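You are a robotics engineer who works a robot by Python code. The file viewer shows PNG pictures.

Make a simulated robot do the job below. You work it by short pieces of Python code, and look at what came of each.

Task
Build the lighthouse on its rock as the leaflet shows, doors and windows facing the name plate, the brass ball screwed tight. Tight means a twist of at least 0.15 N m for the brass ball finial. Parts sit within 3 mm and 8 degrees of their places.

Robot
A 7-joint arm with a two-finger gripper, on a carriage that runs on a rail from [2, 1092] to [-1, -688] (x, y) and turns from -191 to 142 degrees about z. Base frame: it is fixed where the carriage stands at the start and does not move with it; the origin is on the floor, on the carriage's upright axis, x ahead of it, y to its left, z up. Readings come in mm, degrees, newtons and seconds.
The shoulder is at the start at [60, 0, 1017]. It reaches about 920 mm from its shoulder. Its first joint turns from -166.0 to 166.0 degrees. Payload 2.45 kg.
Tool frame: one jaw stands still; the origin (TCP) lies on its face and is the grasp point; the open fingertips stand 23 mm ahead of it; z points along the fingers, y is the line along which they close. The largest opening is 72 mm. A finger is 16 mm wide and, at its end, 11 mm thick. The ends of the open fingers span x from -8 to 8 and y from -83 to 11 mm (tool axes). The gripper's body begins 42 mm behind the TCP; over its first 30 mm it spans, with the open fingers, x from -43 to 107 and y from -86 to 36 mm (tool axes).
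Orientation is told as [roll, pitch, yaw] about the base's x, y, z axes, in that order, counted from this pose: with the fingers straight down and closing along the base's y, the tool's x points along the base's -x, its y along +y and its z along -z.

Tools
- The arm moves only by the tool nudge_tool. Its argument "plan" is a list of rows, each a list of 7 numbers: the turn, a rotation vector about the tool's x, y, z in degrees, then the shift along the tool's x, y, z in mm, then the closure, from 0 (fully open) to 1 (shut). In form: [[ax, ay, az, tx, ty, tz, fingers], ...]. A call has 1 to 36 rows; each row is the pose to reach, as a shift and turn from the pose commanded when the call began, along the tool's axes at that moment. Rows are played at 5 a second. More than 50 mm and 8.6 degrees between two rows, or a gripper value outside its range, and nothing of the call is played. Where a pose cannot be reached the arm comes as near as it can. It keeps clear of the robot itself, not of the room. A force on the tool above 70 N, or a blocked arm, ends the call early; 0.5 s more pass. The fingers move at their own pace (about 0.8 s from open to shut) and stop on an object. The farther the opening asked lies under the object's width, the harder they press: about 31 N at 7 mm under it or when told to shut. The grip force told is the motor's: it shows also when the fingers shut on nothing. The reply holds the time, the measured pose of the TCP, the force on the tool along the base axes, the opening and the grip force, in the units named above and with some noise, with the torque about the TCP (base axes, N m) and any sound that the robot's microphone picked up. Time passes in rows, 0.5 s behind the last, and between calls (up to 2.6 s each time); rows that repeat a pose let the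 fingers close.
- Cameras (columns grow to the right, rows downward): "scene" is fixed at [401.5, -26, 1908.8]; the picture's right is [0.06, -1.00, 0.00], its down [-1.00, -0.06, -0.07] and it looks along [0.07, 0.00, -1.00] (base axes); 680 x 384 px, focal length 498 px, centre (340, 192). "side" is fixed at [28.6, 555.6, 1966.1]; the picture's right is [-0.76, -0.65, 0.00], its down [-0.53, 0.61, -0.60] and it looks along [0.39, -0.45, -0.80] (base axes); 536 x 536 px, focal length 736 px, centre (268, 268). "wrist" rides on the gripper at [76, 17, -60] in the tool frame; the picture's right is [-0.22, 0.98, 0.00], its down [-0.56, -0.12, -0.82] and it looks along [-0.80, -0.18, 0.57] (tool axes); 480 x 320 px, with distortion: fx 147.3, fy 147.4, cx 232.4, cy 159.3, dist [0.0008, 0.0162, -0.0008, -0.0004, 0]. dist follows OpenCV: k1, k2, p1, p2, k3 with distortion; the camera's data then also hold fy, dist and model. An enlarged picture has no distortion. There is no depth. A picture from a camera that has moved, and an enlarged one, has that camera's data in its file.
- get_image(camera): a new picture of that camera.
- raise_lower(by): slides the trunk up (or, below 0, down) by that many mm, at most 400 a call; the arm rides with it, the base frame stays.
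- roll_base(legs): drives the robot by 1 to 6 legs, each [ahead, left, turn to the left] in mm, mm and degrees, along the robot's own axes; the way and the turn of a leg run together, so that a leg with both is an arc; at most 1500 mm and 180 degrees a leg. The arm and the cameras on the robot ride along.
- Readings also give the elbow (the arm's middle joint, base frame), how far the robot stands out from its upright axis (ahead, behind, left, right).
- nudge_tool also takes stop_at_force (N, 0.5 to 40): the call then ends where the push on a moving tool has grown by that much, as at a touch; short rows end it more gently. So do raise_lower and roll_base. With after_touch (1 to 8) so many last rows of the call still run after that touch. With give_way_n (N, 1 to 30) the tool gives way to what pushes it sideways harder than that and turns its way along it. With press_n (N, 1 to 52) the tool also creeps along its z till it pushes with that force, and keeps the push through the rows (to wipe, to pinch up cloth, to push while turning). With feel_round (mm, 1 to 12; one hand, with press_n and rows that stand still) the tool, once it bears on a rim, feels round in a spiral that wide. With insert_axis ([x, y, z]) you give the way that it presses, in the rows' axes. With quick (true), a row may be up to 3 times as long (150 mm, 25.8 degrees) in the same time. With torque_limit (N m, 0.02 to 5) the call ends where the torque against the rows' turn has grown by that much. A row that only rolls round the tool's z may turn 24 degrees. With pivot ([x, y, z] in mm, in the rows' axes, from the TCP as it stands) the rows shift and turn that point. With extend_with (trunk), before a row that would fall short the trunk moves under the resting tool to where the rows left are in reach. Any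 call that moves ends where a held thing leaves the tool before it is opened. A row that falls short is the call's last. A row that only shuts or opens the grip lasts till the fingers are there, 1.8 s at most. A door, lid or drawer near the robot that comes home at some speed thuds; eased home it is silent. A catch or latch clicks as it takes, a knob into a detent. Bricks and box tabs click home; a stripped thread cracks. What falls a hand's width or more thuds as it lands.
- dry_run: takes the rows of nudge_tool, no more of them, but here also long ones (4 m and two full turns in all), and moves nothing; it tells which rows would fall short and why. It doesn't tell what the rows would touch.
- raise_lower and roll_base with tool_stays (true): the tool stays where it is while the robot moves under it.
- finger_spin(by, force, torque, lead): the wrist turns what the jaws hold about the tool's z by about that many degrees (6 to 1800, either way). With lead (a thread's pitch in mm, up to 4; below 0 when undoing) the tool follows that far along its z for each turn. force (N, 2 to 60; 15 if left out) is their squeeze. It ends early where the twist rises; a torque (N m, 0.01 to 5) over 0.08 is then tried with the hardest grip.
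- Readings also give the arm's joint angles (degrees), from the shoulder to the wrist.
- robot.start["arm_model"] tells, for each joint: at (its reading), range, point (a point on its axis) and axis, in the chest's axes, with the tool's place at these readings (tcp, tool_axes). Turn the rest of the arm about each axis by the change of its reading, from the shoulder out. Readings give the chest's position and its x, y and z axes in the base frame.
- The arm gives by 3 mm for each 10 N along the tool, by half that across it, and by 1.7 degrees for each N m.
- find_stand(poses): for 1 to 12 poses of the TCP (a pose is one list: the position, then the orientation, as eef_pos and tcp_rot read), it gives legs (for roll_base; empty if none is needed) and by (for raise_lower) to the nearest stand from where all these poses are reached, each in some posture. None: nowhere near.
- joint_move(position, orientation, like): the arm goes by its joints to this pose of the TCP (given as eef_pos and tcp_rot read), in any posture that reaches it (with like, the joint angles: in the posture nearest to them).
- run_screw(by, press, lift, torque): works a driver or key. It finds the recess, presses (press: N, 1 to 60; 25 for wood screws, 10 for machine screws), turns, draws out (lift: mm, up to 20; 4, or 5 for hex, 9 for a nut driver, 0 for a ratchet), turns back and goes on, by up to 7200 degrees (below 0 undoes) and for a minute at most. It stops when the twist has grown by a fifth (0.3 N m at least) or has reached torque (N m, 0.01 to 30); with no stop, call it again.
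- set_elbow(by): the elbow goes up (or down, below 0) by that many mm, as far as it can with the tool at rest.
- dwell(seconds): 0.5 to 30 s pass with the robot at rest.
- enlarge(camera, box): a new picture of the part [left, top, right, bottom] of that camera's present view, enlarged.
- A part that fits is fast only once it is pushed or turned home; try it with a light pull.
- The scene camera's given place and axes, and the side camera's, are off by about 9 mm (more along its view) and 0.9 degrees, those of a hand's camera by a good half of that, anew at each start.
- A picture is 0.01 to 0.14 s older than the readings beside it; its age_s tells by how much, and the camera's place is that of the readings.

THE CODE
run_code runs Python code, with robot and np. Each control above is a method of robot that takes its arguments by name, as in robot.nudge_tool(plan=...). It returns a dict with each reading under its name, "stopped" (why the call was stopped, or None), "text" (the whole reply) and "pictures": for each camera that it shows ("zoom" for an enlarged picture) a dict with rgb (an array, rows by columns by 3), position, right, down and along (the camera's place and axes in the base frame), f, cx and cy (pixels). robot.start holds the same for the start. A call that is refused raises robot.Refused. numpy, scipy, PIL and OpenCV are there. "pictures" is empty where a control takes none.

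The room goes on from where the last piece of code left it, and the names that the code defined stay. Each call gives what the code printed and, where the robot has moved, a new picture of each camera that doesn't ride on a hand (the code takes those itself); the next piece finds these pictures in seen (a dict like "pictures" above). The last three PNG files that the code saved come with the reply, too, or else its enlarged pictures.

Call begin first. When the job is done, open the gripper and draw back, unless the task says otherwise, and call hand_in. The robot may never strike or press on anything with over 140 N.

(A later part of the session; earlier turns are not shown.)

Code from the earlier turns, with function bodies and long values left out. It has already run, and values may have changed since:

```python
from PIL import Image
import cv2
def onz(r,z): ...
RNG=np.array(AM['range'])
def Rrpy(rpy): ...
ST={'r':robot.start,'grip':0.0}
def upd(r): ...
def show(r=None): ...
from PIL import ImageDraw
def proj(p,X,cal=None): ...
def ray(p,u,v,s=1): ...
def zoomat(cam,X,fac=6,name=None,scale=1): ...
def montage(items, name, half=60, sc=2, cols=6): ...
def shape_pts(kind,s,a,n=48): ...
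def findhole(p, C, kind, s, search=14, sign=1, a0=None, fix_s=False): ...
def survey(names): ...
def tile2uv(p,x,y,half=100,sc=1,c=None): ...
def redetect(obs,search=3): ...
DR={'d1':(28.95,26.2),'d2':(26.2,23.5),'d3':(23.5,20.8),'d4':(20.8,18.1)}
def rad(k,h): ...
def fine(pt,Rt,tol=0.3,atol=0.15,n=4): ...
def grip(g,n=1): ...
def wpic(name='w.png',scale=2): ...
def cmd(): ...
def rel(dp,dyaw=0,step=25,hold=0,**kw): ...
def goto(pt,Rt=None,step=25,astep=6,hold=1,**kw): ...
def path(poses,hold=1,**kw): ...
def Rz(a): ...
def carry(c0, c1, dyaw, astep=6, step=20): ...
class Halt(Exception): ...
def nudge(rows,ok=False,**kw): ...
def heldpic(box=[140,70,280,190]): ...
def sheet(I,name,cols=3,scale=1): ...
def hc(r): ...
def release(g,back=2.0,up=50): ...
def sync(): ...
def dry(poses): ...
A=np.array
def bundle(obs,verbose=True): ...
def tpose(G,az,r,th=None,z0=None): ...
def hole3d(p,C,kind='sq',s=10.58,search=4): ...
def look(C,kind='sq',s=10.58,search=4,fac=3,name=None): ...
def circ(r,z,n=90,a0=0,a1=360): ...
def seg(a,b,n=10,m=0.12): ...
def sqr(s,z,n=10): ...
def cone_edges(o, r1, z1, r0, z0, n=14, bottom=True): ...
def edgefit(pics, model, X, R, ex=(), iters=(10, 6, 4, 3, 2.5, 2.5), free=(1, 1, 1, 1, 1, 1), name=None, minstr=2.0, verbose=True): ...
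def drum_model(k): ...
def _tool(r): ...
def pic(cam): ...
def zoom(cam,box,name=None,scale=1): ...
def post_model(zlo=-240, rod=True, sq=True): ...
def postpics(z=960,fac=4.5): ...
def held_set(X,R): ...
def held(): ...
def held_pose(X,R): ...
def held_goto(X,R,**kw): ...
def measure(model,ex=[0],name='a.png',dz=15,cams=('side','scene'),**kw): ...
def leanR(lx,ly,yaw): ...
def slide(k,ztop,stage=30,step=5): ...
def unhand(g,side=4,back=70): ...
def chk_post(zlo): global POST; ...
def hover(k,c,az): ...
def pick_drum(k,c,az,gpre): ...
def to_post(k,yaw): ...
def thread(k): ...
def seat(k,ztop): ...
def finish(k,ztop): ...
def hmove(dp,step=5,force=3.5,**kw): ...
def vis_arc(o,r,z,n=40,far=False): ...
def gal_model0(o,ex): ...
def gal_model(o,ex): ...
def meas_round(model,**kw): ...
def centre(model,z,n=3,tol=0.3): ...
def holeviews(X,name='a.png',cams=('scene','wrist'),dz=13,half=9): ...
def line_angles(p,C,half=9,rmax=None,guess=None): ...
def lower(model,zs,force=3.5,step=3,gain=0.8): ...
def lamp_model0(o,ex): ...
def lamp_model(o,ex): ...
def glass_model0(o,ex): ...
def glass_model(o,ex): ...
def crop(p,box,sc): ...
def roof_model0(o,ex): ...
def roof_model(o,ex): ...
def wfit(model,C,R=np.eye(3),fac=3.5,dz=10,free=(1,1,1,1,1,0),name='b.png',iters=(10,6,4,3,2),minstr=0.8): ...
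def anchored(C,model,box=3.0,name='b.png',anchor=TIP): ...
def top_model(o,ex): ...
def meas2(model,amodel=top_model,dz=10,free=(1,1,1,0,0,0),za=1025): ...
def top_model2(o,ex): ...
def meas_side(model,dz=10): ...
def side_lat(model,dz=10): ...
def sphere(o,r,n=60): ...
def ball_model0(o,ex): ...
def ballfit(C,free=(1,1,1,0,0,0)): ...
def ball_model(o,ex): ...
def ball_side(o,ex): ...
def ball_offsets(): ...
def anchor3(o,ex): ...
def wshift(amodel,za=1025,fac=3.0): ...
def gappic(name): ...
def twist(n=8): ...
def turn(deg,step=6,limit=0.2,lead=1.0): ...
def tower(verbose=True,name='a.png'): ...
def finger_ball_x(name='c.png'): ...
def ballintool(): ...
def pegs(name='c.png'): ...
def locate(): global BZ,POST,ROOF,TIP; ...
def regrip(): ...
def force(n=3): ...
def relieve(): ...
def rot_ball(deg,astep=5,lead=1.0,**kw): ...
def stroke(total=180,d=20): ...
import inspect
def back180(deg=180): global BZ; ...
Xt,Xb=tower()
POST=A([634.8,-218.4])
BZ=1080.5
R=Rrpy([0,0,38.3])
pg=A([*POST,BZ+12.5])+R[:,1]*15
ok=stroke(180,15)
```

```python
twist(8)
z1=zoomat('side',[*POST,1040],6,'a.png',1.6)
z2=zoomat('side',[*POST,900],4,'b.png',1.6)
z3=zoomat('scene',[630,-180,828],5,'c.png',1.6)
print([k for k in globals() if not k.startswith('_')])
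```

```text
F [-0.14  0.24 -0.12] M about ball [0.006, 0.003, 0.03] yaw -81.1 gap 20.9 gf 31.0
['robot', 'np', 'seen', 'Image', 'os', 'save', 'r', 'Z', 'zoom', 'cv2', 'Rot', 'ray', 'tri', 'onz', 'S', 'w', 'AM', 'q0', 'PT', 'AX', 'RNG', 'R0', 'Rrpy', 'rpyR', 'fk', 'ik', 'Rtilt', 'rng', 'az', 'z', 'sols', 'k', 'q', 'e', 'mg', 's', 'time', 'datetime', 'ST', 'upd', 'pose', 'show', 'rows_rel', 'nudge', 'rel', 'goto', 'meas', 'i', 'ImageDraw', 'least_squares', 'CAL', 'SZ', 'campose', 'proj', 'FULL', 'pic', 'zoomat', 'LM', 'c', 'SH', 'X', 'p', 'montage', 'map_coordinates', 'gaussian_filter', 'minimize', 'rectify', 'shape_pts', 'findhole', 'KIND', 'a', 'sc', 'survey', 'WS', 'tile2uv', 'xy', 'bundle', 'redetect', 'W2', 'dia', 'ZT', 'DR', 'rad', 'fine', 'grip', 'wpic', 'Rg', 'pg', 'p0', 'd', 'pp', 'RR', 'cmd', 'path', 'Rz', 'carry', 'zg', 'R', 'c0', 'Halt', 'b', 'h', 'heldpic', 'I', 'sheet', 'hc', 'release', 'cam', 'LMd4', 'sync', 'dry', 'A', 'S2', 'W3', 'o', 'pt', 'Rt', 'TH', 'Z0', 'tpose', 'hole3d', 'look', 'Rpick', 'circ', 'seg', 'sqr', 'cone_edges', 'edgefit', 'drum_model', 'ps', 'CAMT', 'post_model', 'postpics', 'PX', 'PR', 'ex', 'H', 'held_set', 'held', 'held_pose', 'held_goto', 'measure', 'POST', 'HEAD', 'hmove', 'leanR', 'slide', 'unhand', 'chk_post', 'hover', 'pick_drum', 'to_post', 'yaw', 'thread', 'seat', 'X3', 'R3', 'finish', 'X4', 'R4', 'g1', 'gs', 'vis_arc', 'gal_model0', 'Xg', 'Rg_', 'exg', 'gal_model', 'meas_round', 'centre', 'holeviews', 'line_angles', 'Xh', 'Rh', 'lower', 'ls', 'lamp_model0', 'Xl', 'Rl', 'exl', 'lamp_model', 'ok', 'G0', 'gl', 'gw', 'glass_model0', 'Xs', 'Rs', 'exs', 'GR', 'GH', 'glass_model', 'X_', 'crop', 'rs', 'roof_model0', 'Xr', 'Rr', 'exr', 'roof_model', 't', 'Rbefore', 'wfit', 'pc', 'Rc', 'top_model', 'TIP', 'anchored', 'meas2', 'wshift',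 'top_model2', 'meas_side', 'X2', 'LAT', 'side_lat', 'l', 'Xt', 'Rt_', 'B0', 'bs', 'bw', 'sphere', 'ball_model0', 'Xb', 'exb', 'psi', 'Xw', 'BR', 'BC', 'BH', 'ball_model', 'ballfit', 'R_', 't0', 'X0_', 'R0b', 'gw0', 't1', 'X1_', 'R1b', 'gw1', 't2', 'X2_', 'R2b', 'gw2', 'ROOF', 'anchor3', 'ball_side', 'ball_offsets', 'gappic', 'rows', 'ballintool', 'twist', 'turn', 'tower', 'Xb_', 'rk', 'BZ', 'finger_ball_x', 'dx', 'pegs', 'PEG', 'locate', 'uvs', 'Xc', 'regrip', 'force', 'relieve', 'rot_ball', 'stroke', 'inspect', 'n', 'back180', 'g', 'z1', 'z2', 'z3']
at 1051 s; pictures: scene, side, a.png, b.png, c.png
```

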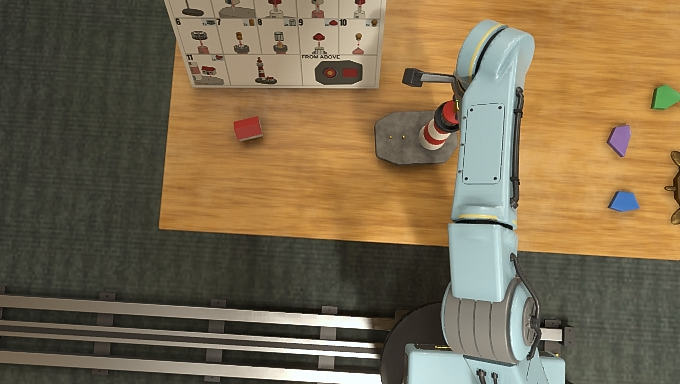

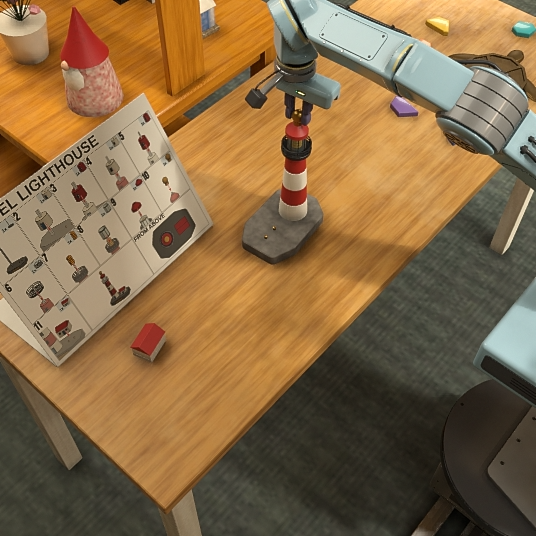

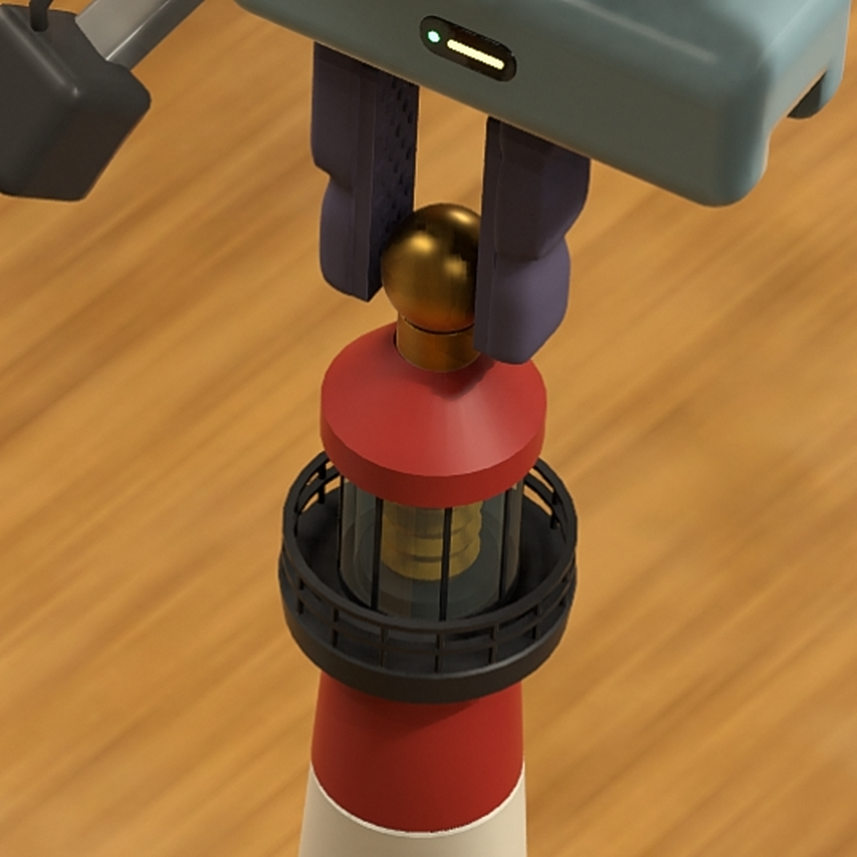

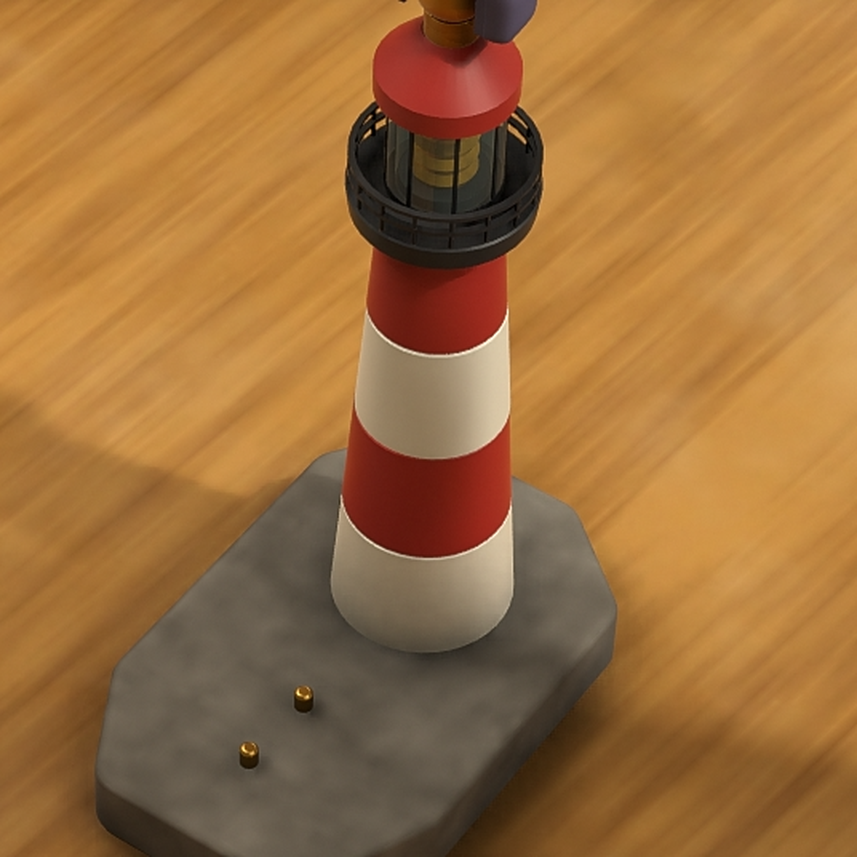

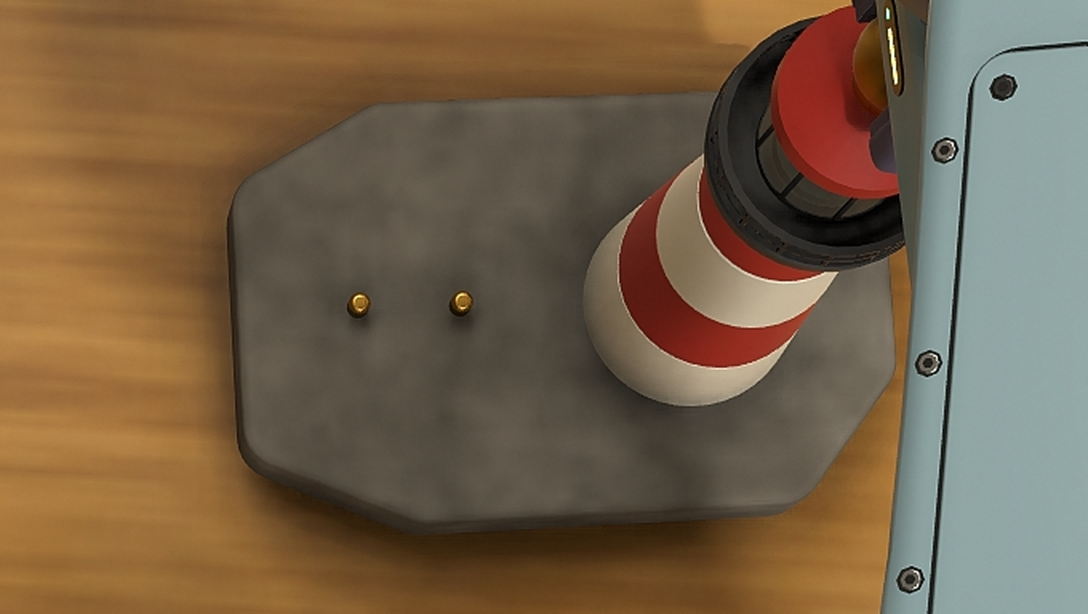

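```python
def pegxy(cam='scene',guess=None):
    global PG
    g=PG if guess is None else guess
    s=zoomat(cam,[*np.mean(g,0),832],6)
    im=s['rgb'].astype(float);yel=(im[...,0]-im[...,2])/(im.sum(-1)/3+20);out=[]
    for q in g:
        u,v=proj(s,A([[*q,831.5]]))[0]
        for it in range(3):
            yy,xx=np.mgrid[:im.shape[0],:im.shape[1]];m=((xx-u)**2+(yy-v)**2<(34 if it==0 else 22)**2)&(yel>0.45)
            u,v=xx[m].mean(),yy[m].mean()
        out.append(onz(s,(u,v),831.5)[:2])
    out=A(out);d=out[0]-out[1];print('   pegs',out.round(2).tolist(),'heading %.2f'%(np.degrees(np.arctan2(d[1],d[0]))-90));return out
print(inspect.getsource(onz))
PG=A([onz(z3,(358,305),831.5)[:2],onz(z3,(461,303),831.5)[:2]]);print(PG)
PG=pegxy()
for i in range(5):
    r=rot_ball(5,astep=2.5,torque_limit=0.3)
    m=twist(6); F=A(ST['r']['ft_force'])
    if r['stopped'] or m>0.12: break
pegxy()
```

```text
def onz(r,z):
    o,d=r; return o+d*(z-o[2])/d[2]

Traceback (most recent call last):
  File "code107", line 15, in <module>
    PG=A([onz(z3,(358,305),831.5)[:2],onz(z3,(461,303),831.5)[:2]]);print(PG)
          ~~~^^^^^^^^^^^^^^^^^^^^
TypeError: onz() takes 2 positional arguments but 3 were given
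at 1051 s; pictures: none, as the robot has not moved
```

```python
def pegxy(cam='scene',guess=None):
    g=PG if guess is None else guess
    s=zoomat(cam,[*np.mean(g,0),832],6)
    im=s['rgb'].astype(float);yel=(im[...,0]-im[...,2])/(im.sum(-1)/3+20);out=[]
    yy,xx=np.mgrid[:im.shape[0],:im.shape[1]]
    for q in g:
        u,v=proj(s,A([*q,831.5]))
        for it in range(3):
            m=((xx-u)**2+(yy-v)**2<(26 if it==0 else 14)**2)&(yel>0.45)
            u,v=xx[m].mean(),yy[m].mean()
        out.append(onz(ray(s,u,v),831.5)[:2])
    out=A(out);d=out[0]-out[1];print('   pegs',out.round(2).tolist(),'heading %.2f'%(np.degrees(np.arctan2(d[1],d[0]))-90));return out
PG=A([onz(ray(z3,358,305,1.6),831.5)[:2],onz(ray(z3,461,303,1.6),831.5)[:2]]);print(PG)
PG=pegxy()
for i in range(5):
    r=rot_ball(5,astep=2.5,torque_limit=0.3)
    m=twist(6); F=A(ST['r']['ft_force'])
    if r['stopped'] or m>0.12: break
pegxy()
```

```text
[[ 627.95 -128.2 ]
 [ 630.05 -156.23]]
   pegs [[627.97, -128.36], [630.04, -156.28]] heading 4.25
   F [0.93 0.18 2.72] M about ball [-0.008, 0.001, 0.273] yaw -85.5 gap 20.9 gf 31.2
   pegs [[628.01, -128.36], [629.99, -156.28]] heading 4.04
at 1056 s; pictures: scene, side, 1556_zoom.png, 1564_zoom.png
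```

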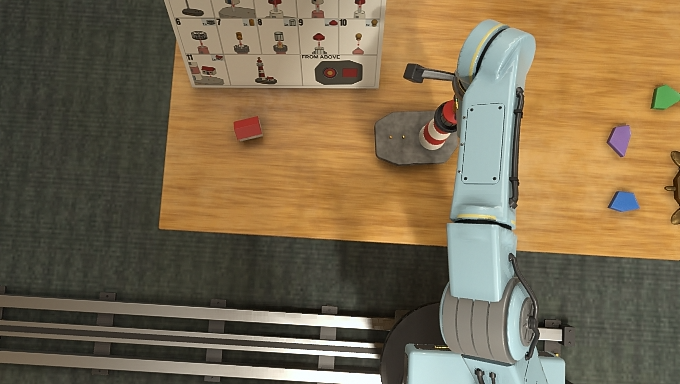

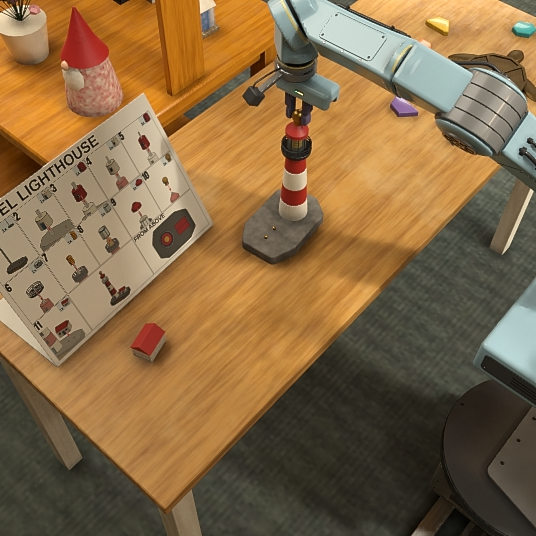

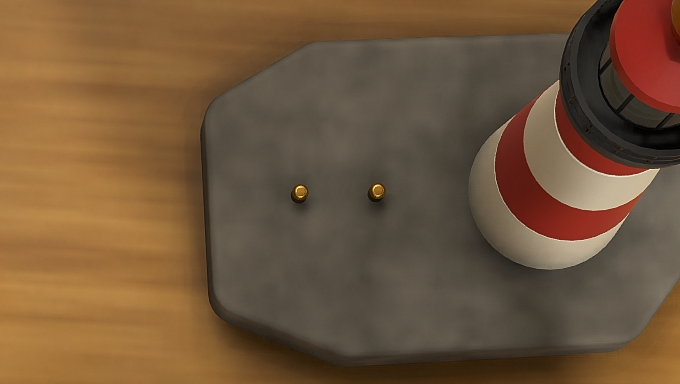

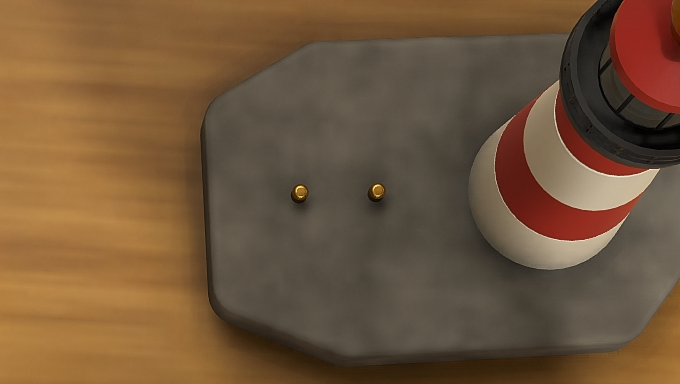

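```python
twist(8)
grip(0.57,2)
p,R=cmd(); rel(R@A([0,4.3,0]),hold=1,k=0)
twist(8)
gappic('c.png')
rel([0,0,50],stop_at_force=5); 
p,R=cmd(); goto([560,-400,1145],Rrpy([0,0,0]))
Xt,Xb=tower(); print(Xt,Xb,Xb[2]-Xt[2]); PG=pegxy()
z=zoomat('side',[*POST,1060],6,'b.png',1.8); show()
```

```text
F [0.59 0.44 2.71] M about ball [0.001, -0.024, 0.252] yaw -85.5 gap 20.9 gf 31.1
   F [-0.35 -0.16  0.28] M about ball [0.015, -0.005, 0.005] yaw -85.9 gap 30.7 gf 0.0
fit X [ 635.34 -218.73 1061.97] axis lean(deg) x,y [0. 0.] yaw 0.00 ex [] med res 0.33 n 304
fit X [ 634.66 -218.39 1080.24] axis lean(deg) x,y [0. 0.] yaw 0.00 ex [] med res 0.35 n 161
[ 635.34 -218.73 1061.97] [ 634.66 -218.39 1080.24] 18.263466509461978
   pegs [[628.0, -128.33], [629.98, -156.21]] heading 4.07
t 1071.4 p [ 561.3 -399.  1144.2] rot [ 0.3 -0.2 -0.2] F [0.  0.3 0.5] M [ 0.01  0.   -0.02] gap 30.7 gf 0.0 stop None
    q [-23.1  23.6 -33.1  86.7 -12.1  87.5 -36.8] chest [  -1.  -401.7 1020.8]
at 1071 s; pictures: scene, side, c.png, a.png, b.png
```

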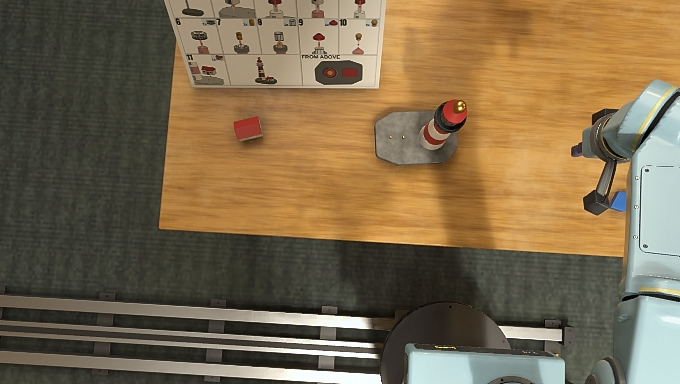

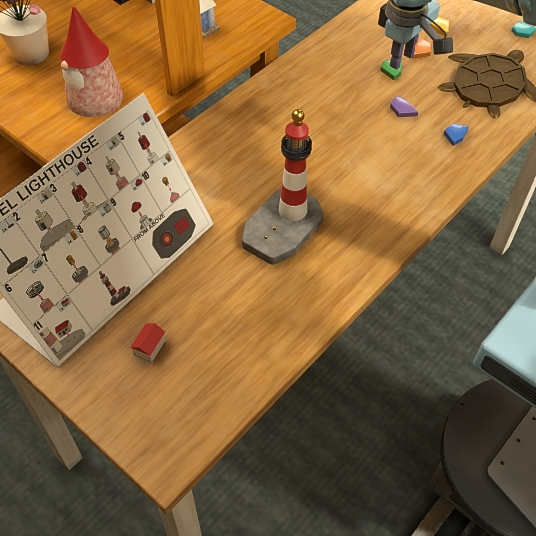

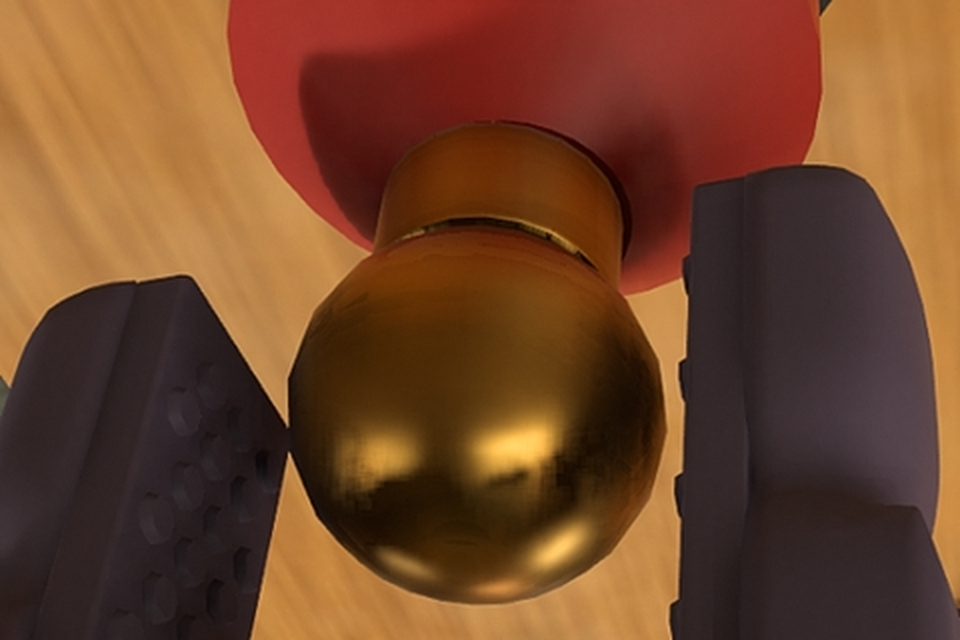

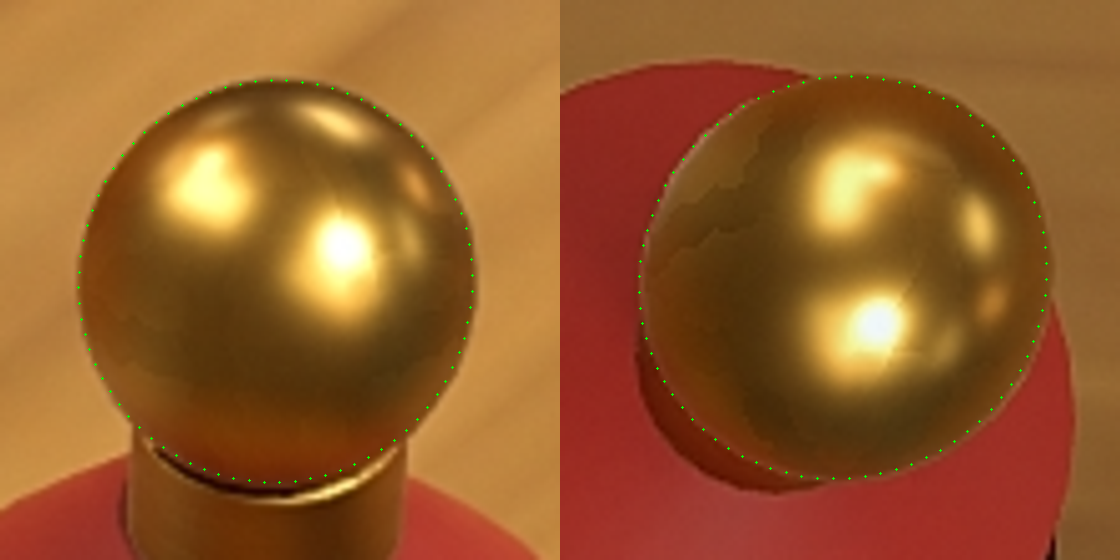

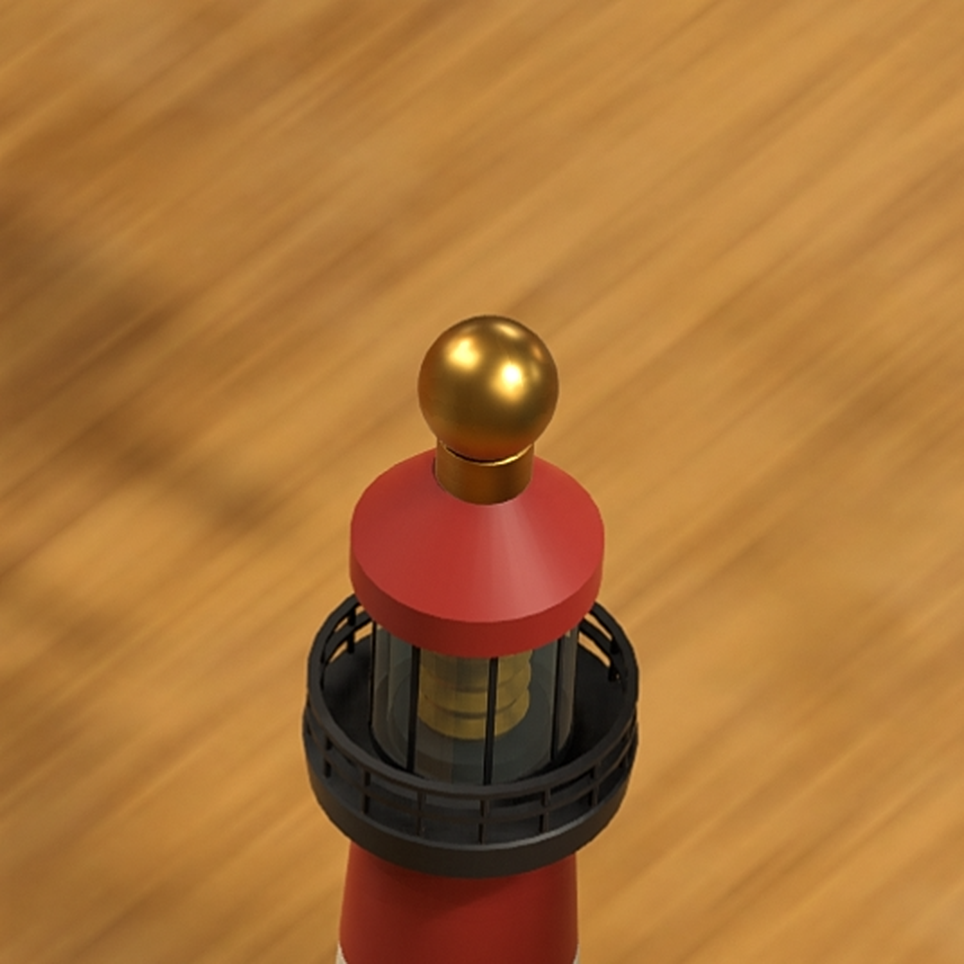

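```python
print(RNG)
dry([(A([560,-400,1145.]),Rrpy([0,0,-85])),(A([560,-400,1145.]),Rrpy([0,0,-170])),(A([750,-340,1145.]),Rrpy([0,0,-170])),(A([750,-340,1000.]),Rrpy([0,0,-170]))])
goto([600,-400,1150],Rrpy([0,0,-85]),astep=8); goto([750,-345,1150],Rrpy([0,0,-170]),astep=8); show(); print(ST['r']['text'])
wpic('a.png')
```

```text
[[-164.  164.]
 [ -84.  118.]
 [-147.  147.]
 [   2.  147.]
 [-164.  164.]
 [-164.  164.]
 [-172.  172.]]
would fall short: row 3, 4 (row 3: the arm is stretched; short by 26.0 mm and 0.0 degrees; another posture of the arm reaches the last pose; with extend_with the robot looks for a place from which the rows are in reach)
far from command by [-27.   -9.6  -2.2]
>> out of reach, approached as far as the arm can: row 11 (row 11: the arm is stretched; short by 14.0 mm and 7.0 degrees)
t 1077.2 p [ 723.  -354.6 1147.8] rot [  -0.1    0.  -155.7] F [0.4 0.2 0. ] M [ 0.02  0.   -0.01] gap 30.7 gf 0.1 stop None
    q [ -9.6  62.2 -61.   13.1  -1.2 144.3  96. ] chest [  -0.  -401.9 1020.8]
time: 1077.2
eef_pos: [723.0, -354.6, 1147.8]
tcp_rot: [-0.1, 0.0, -155.7]
ft_force: [0.4, 0.2, 0.0]
moment: [0.02, 0.0, -0.01]
finger_gap: 30.7
grasp_force: 0.1
joint angles: [-9.6, 62.2, -61.0, 13.1, -1.2, 144.3, 96.0]
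elbow: [429.5, -372.3, 1192.7]
out of reach, approached as far as the arm can: row 11 (row 11: the arm is stretched; short by 14.0 mm and 7.0 degrees)
joints allow a turn about the tool's z of: [80.0, -280.0]
trunk travel left (down, up): [-505.0, 85.0]
robot x, y, heading: [-2.4, -404.5, 0.2]
stands out: [830.0, 228.0, 1705.0, 496.0]
chest position: [-0.0, -401.9, 1020.8]
chest axes: [[1.0, 0.0023, -0.0001], [-0.0023, 1.0, 0.0], [0.0001, 0.0, 1.0]]
at 1077 s; pictures: scene, side, a.png
```

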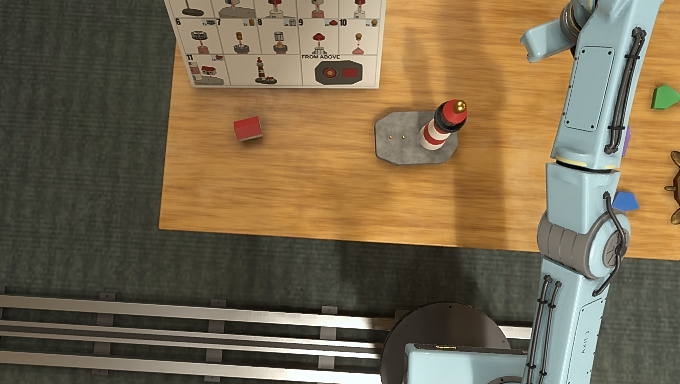

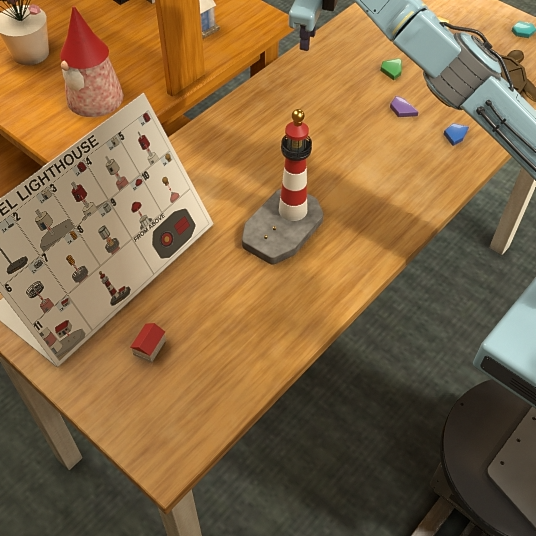

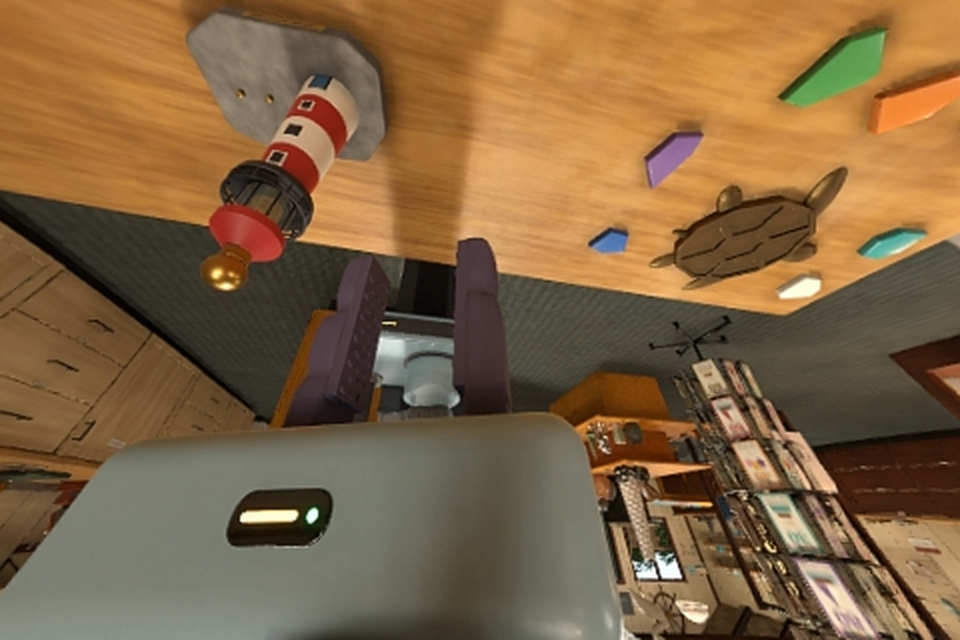

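```python
sync()
r=dry([(A([710,-354,1100.]),Rrpy([0,0,-156])),(A([725,-335,1000.]),Rrpy([0,0,-165]))])
if 'would fall short' not in r['text']:
    goto([710,-354,1100],Rrpy([0,0,-156])); goto([725,-335,1000],Rrpy([0,0,-165]),step=15,stop_at_force=6); show(); print(ST['r']['elbow'])
    w1=wpic('a.png')
    zs=[zoomat('wrist',[POST[0]+18,POST[1],z],4) for z in (850,890,932,975)]
    Image.fromarray(np.vstack([np.hstack([z['rgb'] for z in zs[:2]]),np.hstack([z['rgb'] for z in zs[2:]])]).astype(np.uint8)).save('b.png')
```

```text
every row is in reach
t 1082.9 p [ 724.6 -335.  1000.6] rot [   0.1   -0.2 -164.8] F [ 0.6 -0.1 -0.4] M [0.01 0.   0.  ] gap 30.7 gf 0.1 stop None
    q [-27.8  65.6 -66.6  53.2  23.1 106.2 111.7] chest [   0.2 -401.5 1021.8]
[409.3, -258.7, 1175.7]
at 1083 s; pictures: scene, side, a.png, b.png
```

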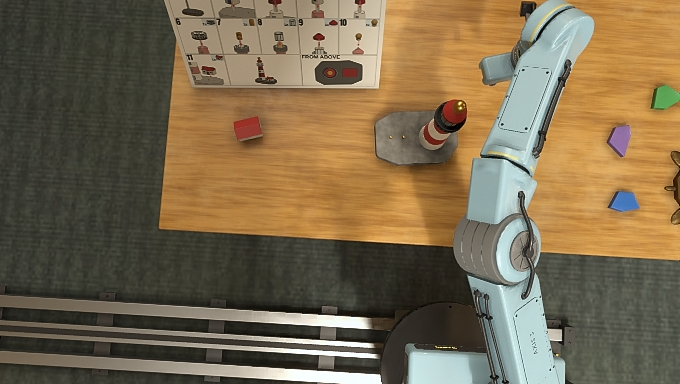

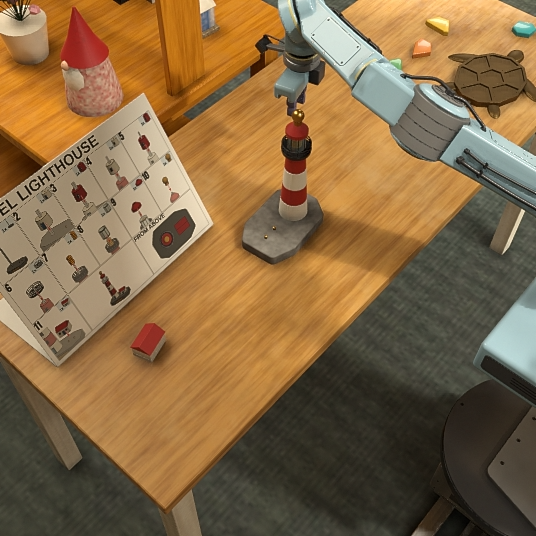

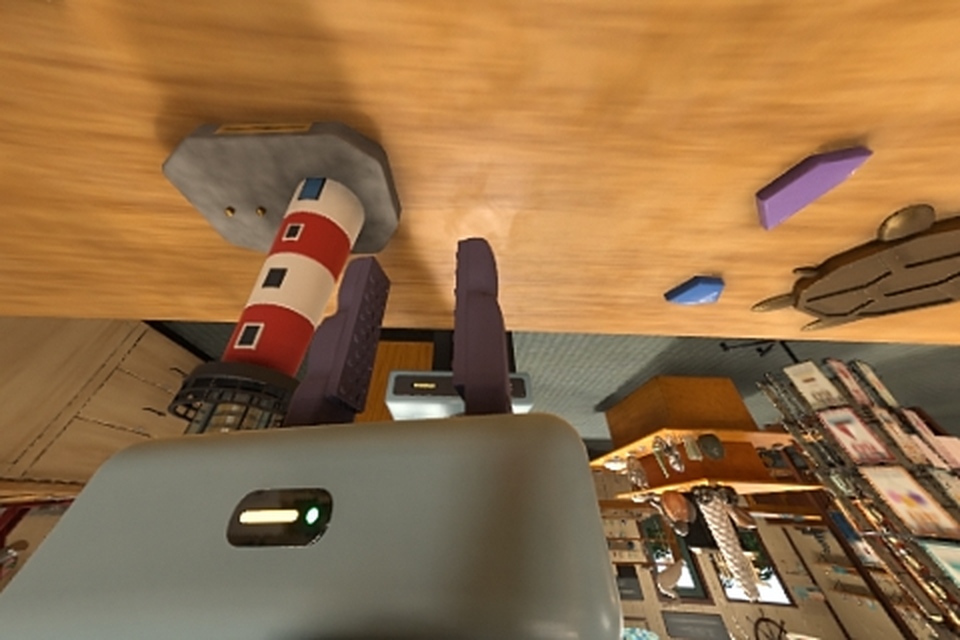

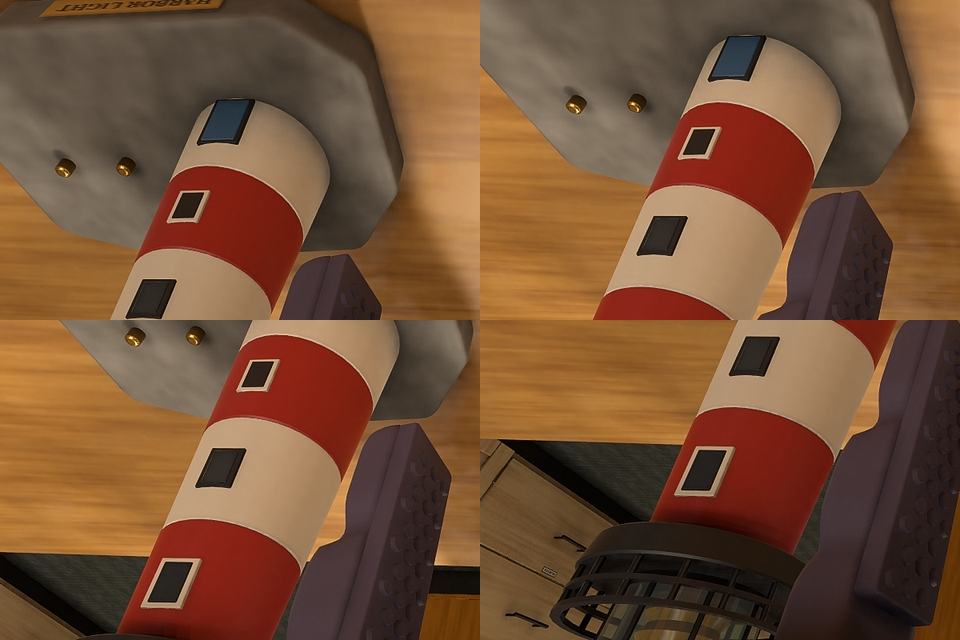

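```python
print(DR, rad); 
zs6=[zoomat('wrist',[POST[0]+10,POST[1]-5,z],5) for z in (852,892,934,975)]
Image.fromarray(np.vstack([np.hstack([z['rgb'] for z in zs6[:2]]),np.hstack([z['rgb'] for z in zs6[2:]])]).astype(np.uint8)).save('b.png')
```

```text
{'d1': (28.95, 26.2), 'd2': (26.2, 23.5), 'd3': (23.5, 20.8), 'd4': (20.8, 18.1)} <function rad at 0x7f7c2c9ad1c0>
at 1083 s; pictures: b.png
```

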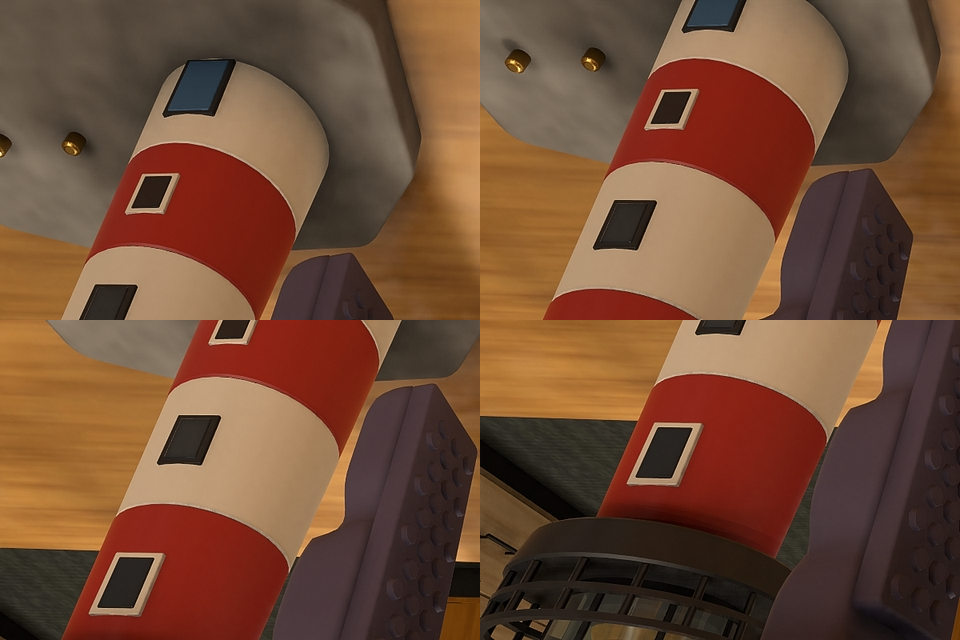

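```python
tops={'d1':869.7,'d2':911.5,'d3':953.4,'d4':995.1};tiles=[]
for (k,zt),p in zip(tops.items(),zs6):
    rb,rt=DR[k]
    def m(o,ex):
        L=cone_edges(o,rt+0.1,-0.5,rb+0.05,-41.8,n=20)
        if k!='d4':
            ph=np.degrees(np.arctan2(o[1],o[0]));L.append(circ(rt,0,40,ph-75,ph+75))
        return L
    X,_,_=edgefit([p],m,[*POST,zt],np.eye(3),free=(1,1,0,0,0,0),iters=(14,8,5,3,2),minstr=0.8,name='c.png')
    an=np.arange(-40,40.01,0.1);zz=np.arange(0,-42,-0.1)
    rr=(rt+(rb-rt)*(-zz/42)+1.0)[:,None];a=np.radians(an)[None]
    P=np.stack([X[0]+rr*np.cos(a),X[1]+rr*np.sin(a),X[2]+zz[:,None]+0*a],-1)
    uv=proj(p,P.reshape(-1,3)).reshape(len(zz),len(an),2).astype(np.float32)
    im=Image.fromarray(cv2.remap(p['rgb'].astype(np.uint8),uv[...,0],uv[...,1],cv2.INTER_CUBIC)).resize((801,260));d=ImageDraw.Draw(im)
    for t in range(-40,41,5):
        d.line([(t+40)*10,0,(t+40)*10,10],fill=(0,255,0));d.text(((t+40)*10+2,10),str(t),fill=(0,255,0))
    d.line([441,0,441,260],fill=(0,255,255));tiles.append(np.asarray(im))
Image.fromarray(np.vstack(tiles[::-1])).save('a.png')
```

```text
fit X [ 637.42 -217.82  869.7 ] axis lean(deg) x,y [0. 0.] yaw 0.00 ex [] med res 0.26 n 122
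fit X [ 637.52 -217.88  911.5 ] axis lean(deg) x,y [0. 0.] yaw 0.00 ex [] med res 0.23 n 122
fit X [ 637.57 -217.96  953.4 ] axis lean(deg) x,y [0. 0.] yaw 0.00 ex [] med res 0.39 n 114
fit X [ 638.01 -217.98  995.1 ] axis lean(deg) x,y [0. 0.] yaw 0.00 ex [] med res 0.32 n 80
at 1083 s; pictures: c.png, a.png
```

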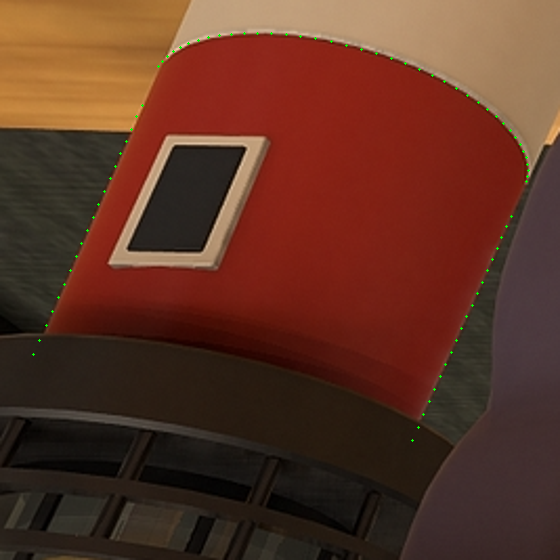

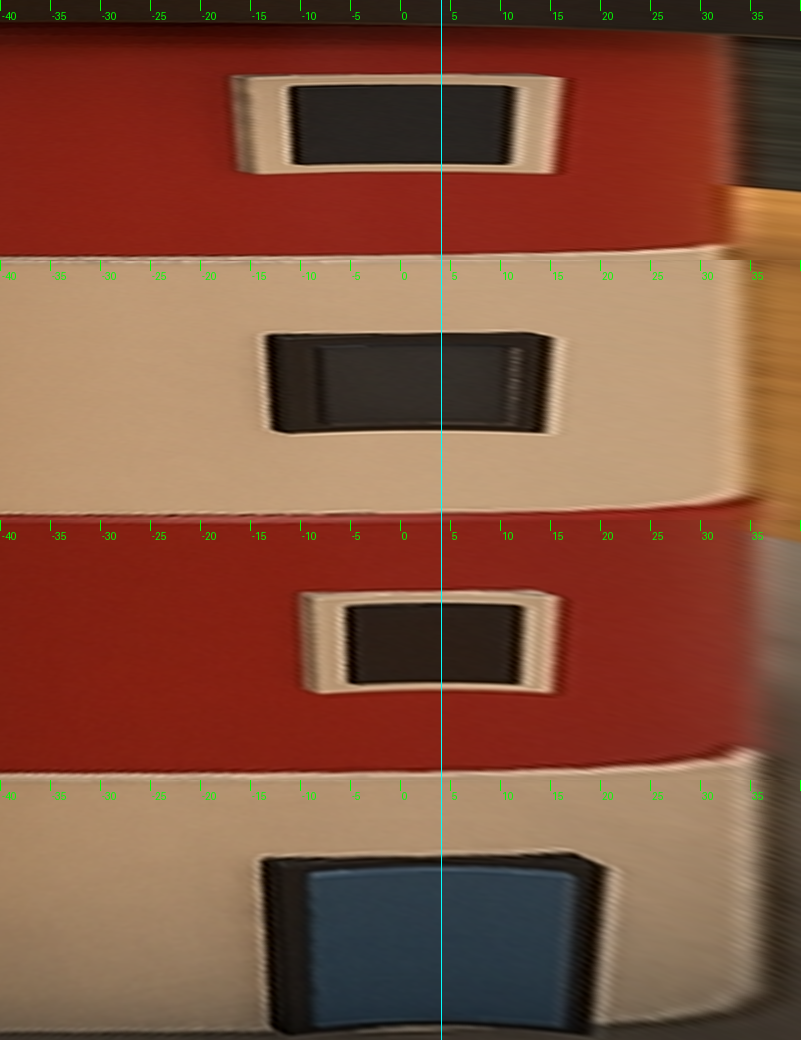

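```python
goto([700,-365,1090],Rrpy([0,0,-155]),step=20); goto([560,-410,1150],Rrpy([0,0,-140]));goto([480,-400,1170],Rrpy([0,0,-70]),astep=8); show(); print(ST['r']['elbow'])
```

```text
t 1089.6 p [ 480.8 -400.3 1170.7] rot [  0.2   0.  -69.6] F [-0.4  0.3  0.6] M [ 0.   -0.01  0.01] gap 30.7 gf 0.1 stop None
    q [-46.2  14.3 -56.4  99.2 -12.8  86.8  31.4] chest [   0.1 -401.5 1022.3]
[164.9, -338.3, 1409.0]
at 1090 s; pictures: scene, side
```

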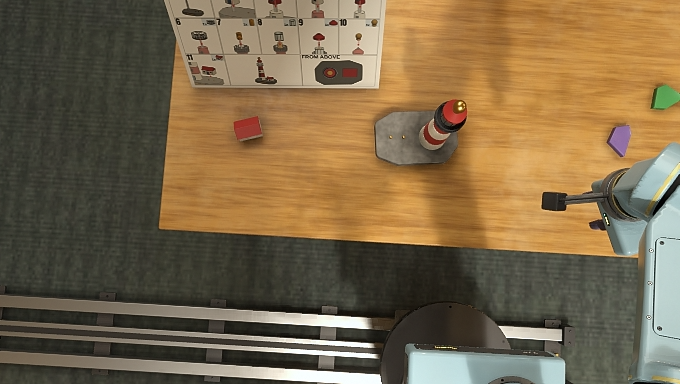

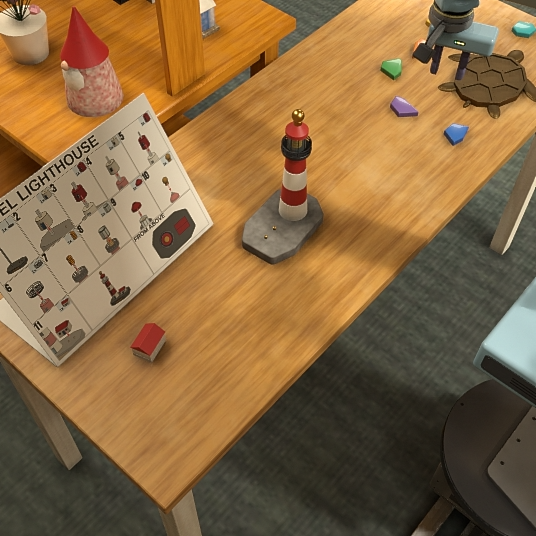

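```python
r=upd(robot.roll_base(legs=[[0,470,0]])); print(r['text']); sync()
pic('scene');pic('side')
c1=zoomat('side',[631.5,185,825],6,'a.png',1.5);c2=zoomat('scene',[631.5,185,825],6,'b.png',1.5)
c3=zoom('scene',[180,45,380,95],'c.png',2)
```

```text
time: 1092.6
eef_pos: [481.1, 68.1, 1171.4]
tcp_rot: [0.3, 0.0, -69.8]
ft_force: [-0.2, -0.3, 0.5]
moment: [0.02, 0.01, -0.02]
finger_gap: 30.7
grasp_force: 0.0
joint angles: [-46.3, 14.2, -56.4, 99.2, -12.9, 86.8, 31.7]
elbow: [167.1, 130.0, 1411.9]
trunk travel left (down, up): [-505.0, 85.0]
robot x, y, heading: [-0.8, 65.9, 0.2]
stands out: [544.0, 228.0, 1238.0, 963.0]
chest position: [0.2, 66.2, 1021.7]
chest axes: [[1.0, 0.0037, 0.0001], [-0.0037, 1.0, -0.0001], [-0.0001, 0.0001, 1.0]]
at 1093 s; pictures: scene, side, a.png, b.png, c.png
```

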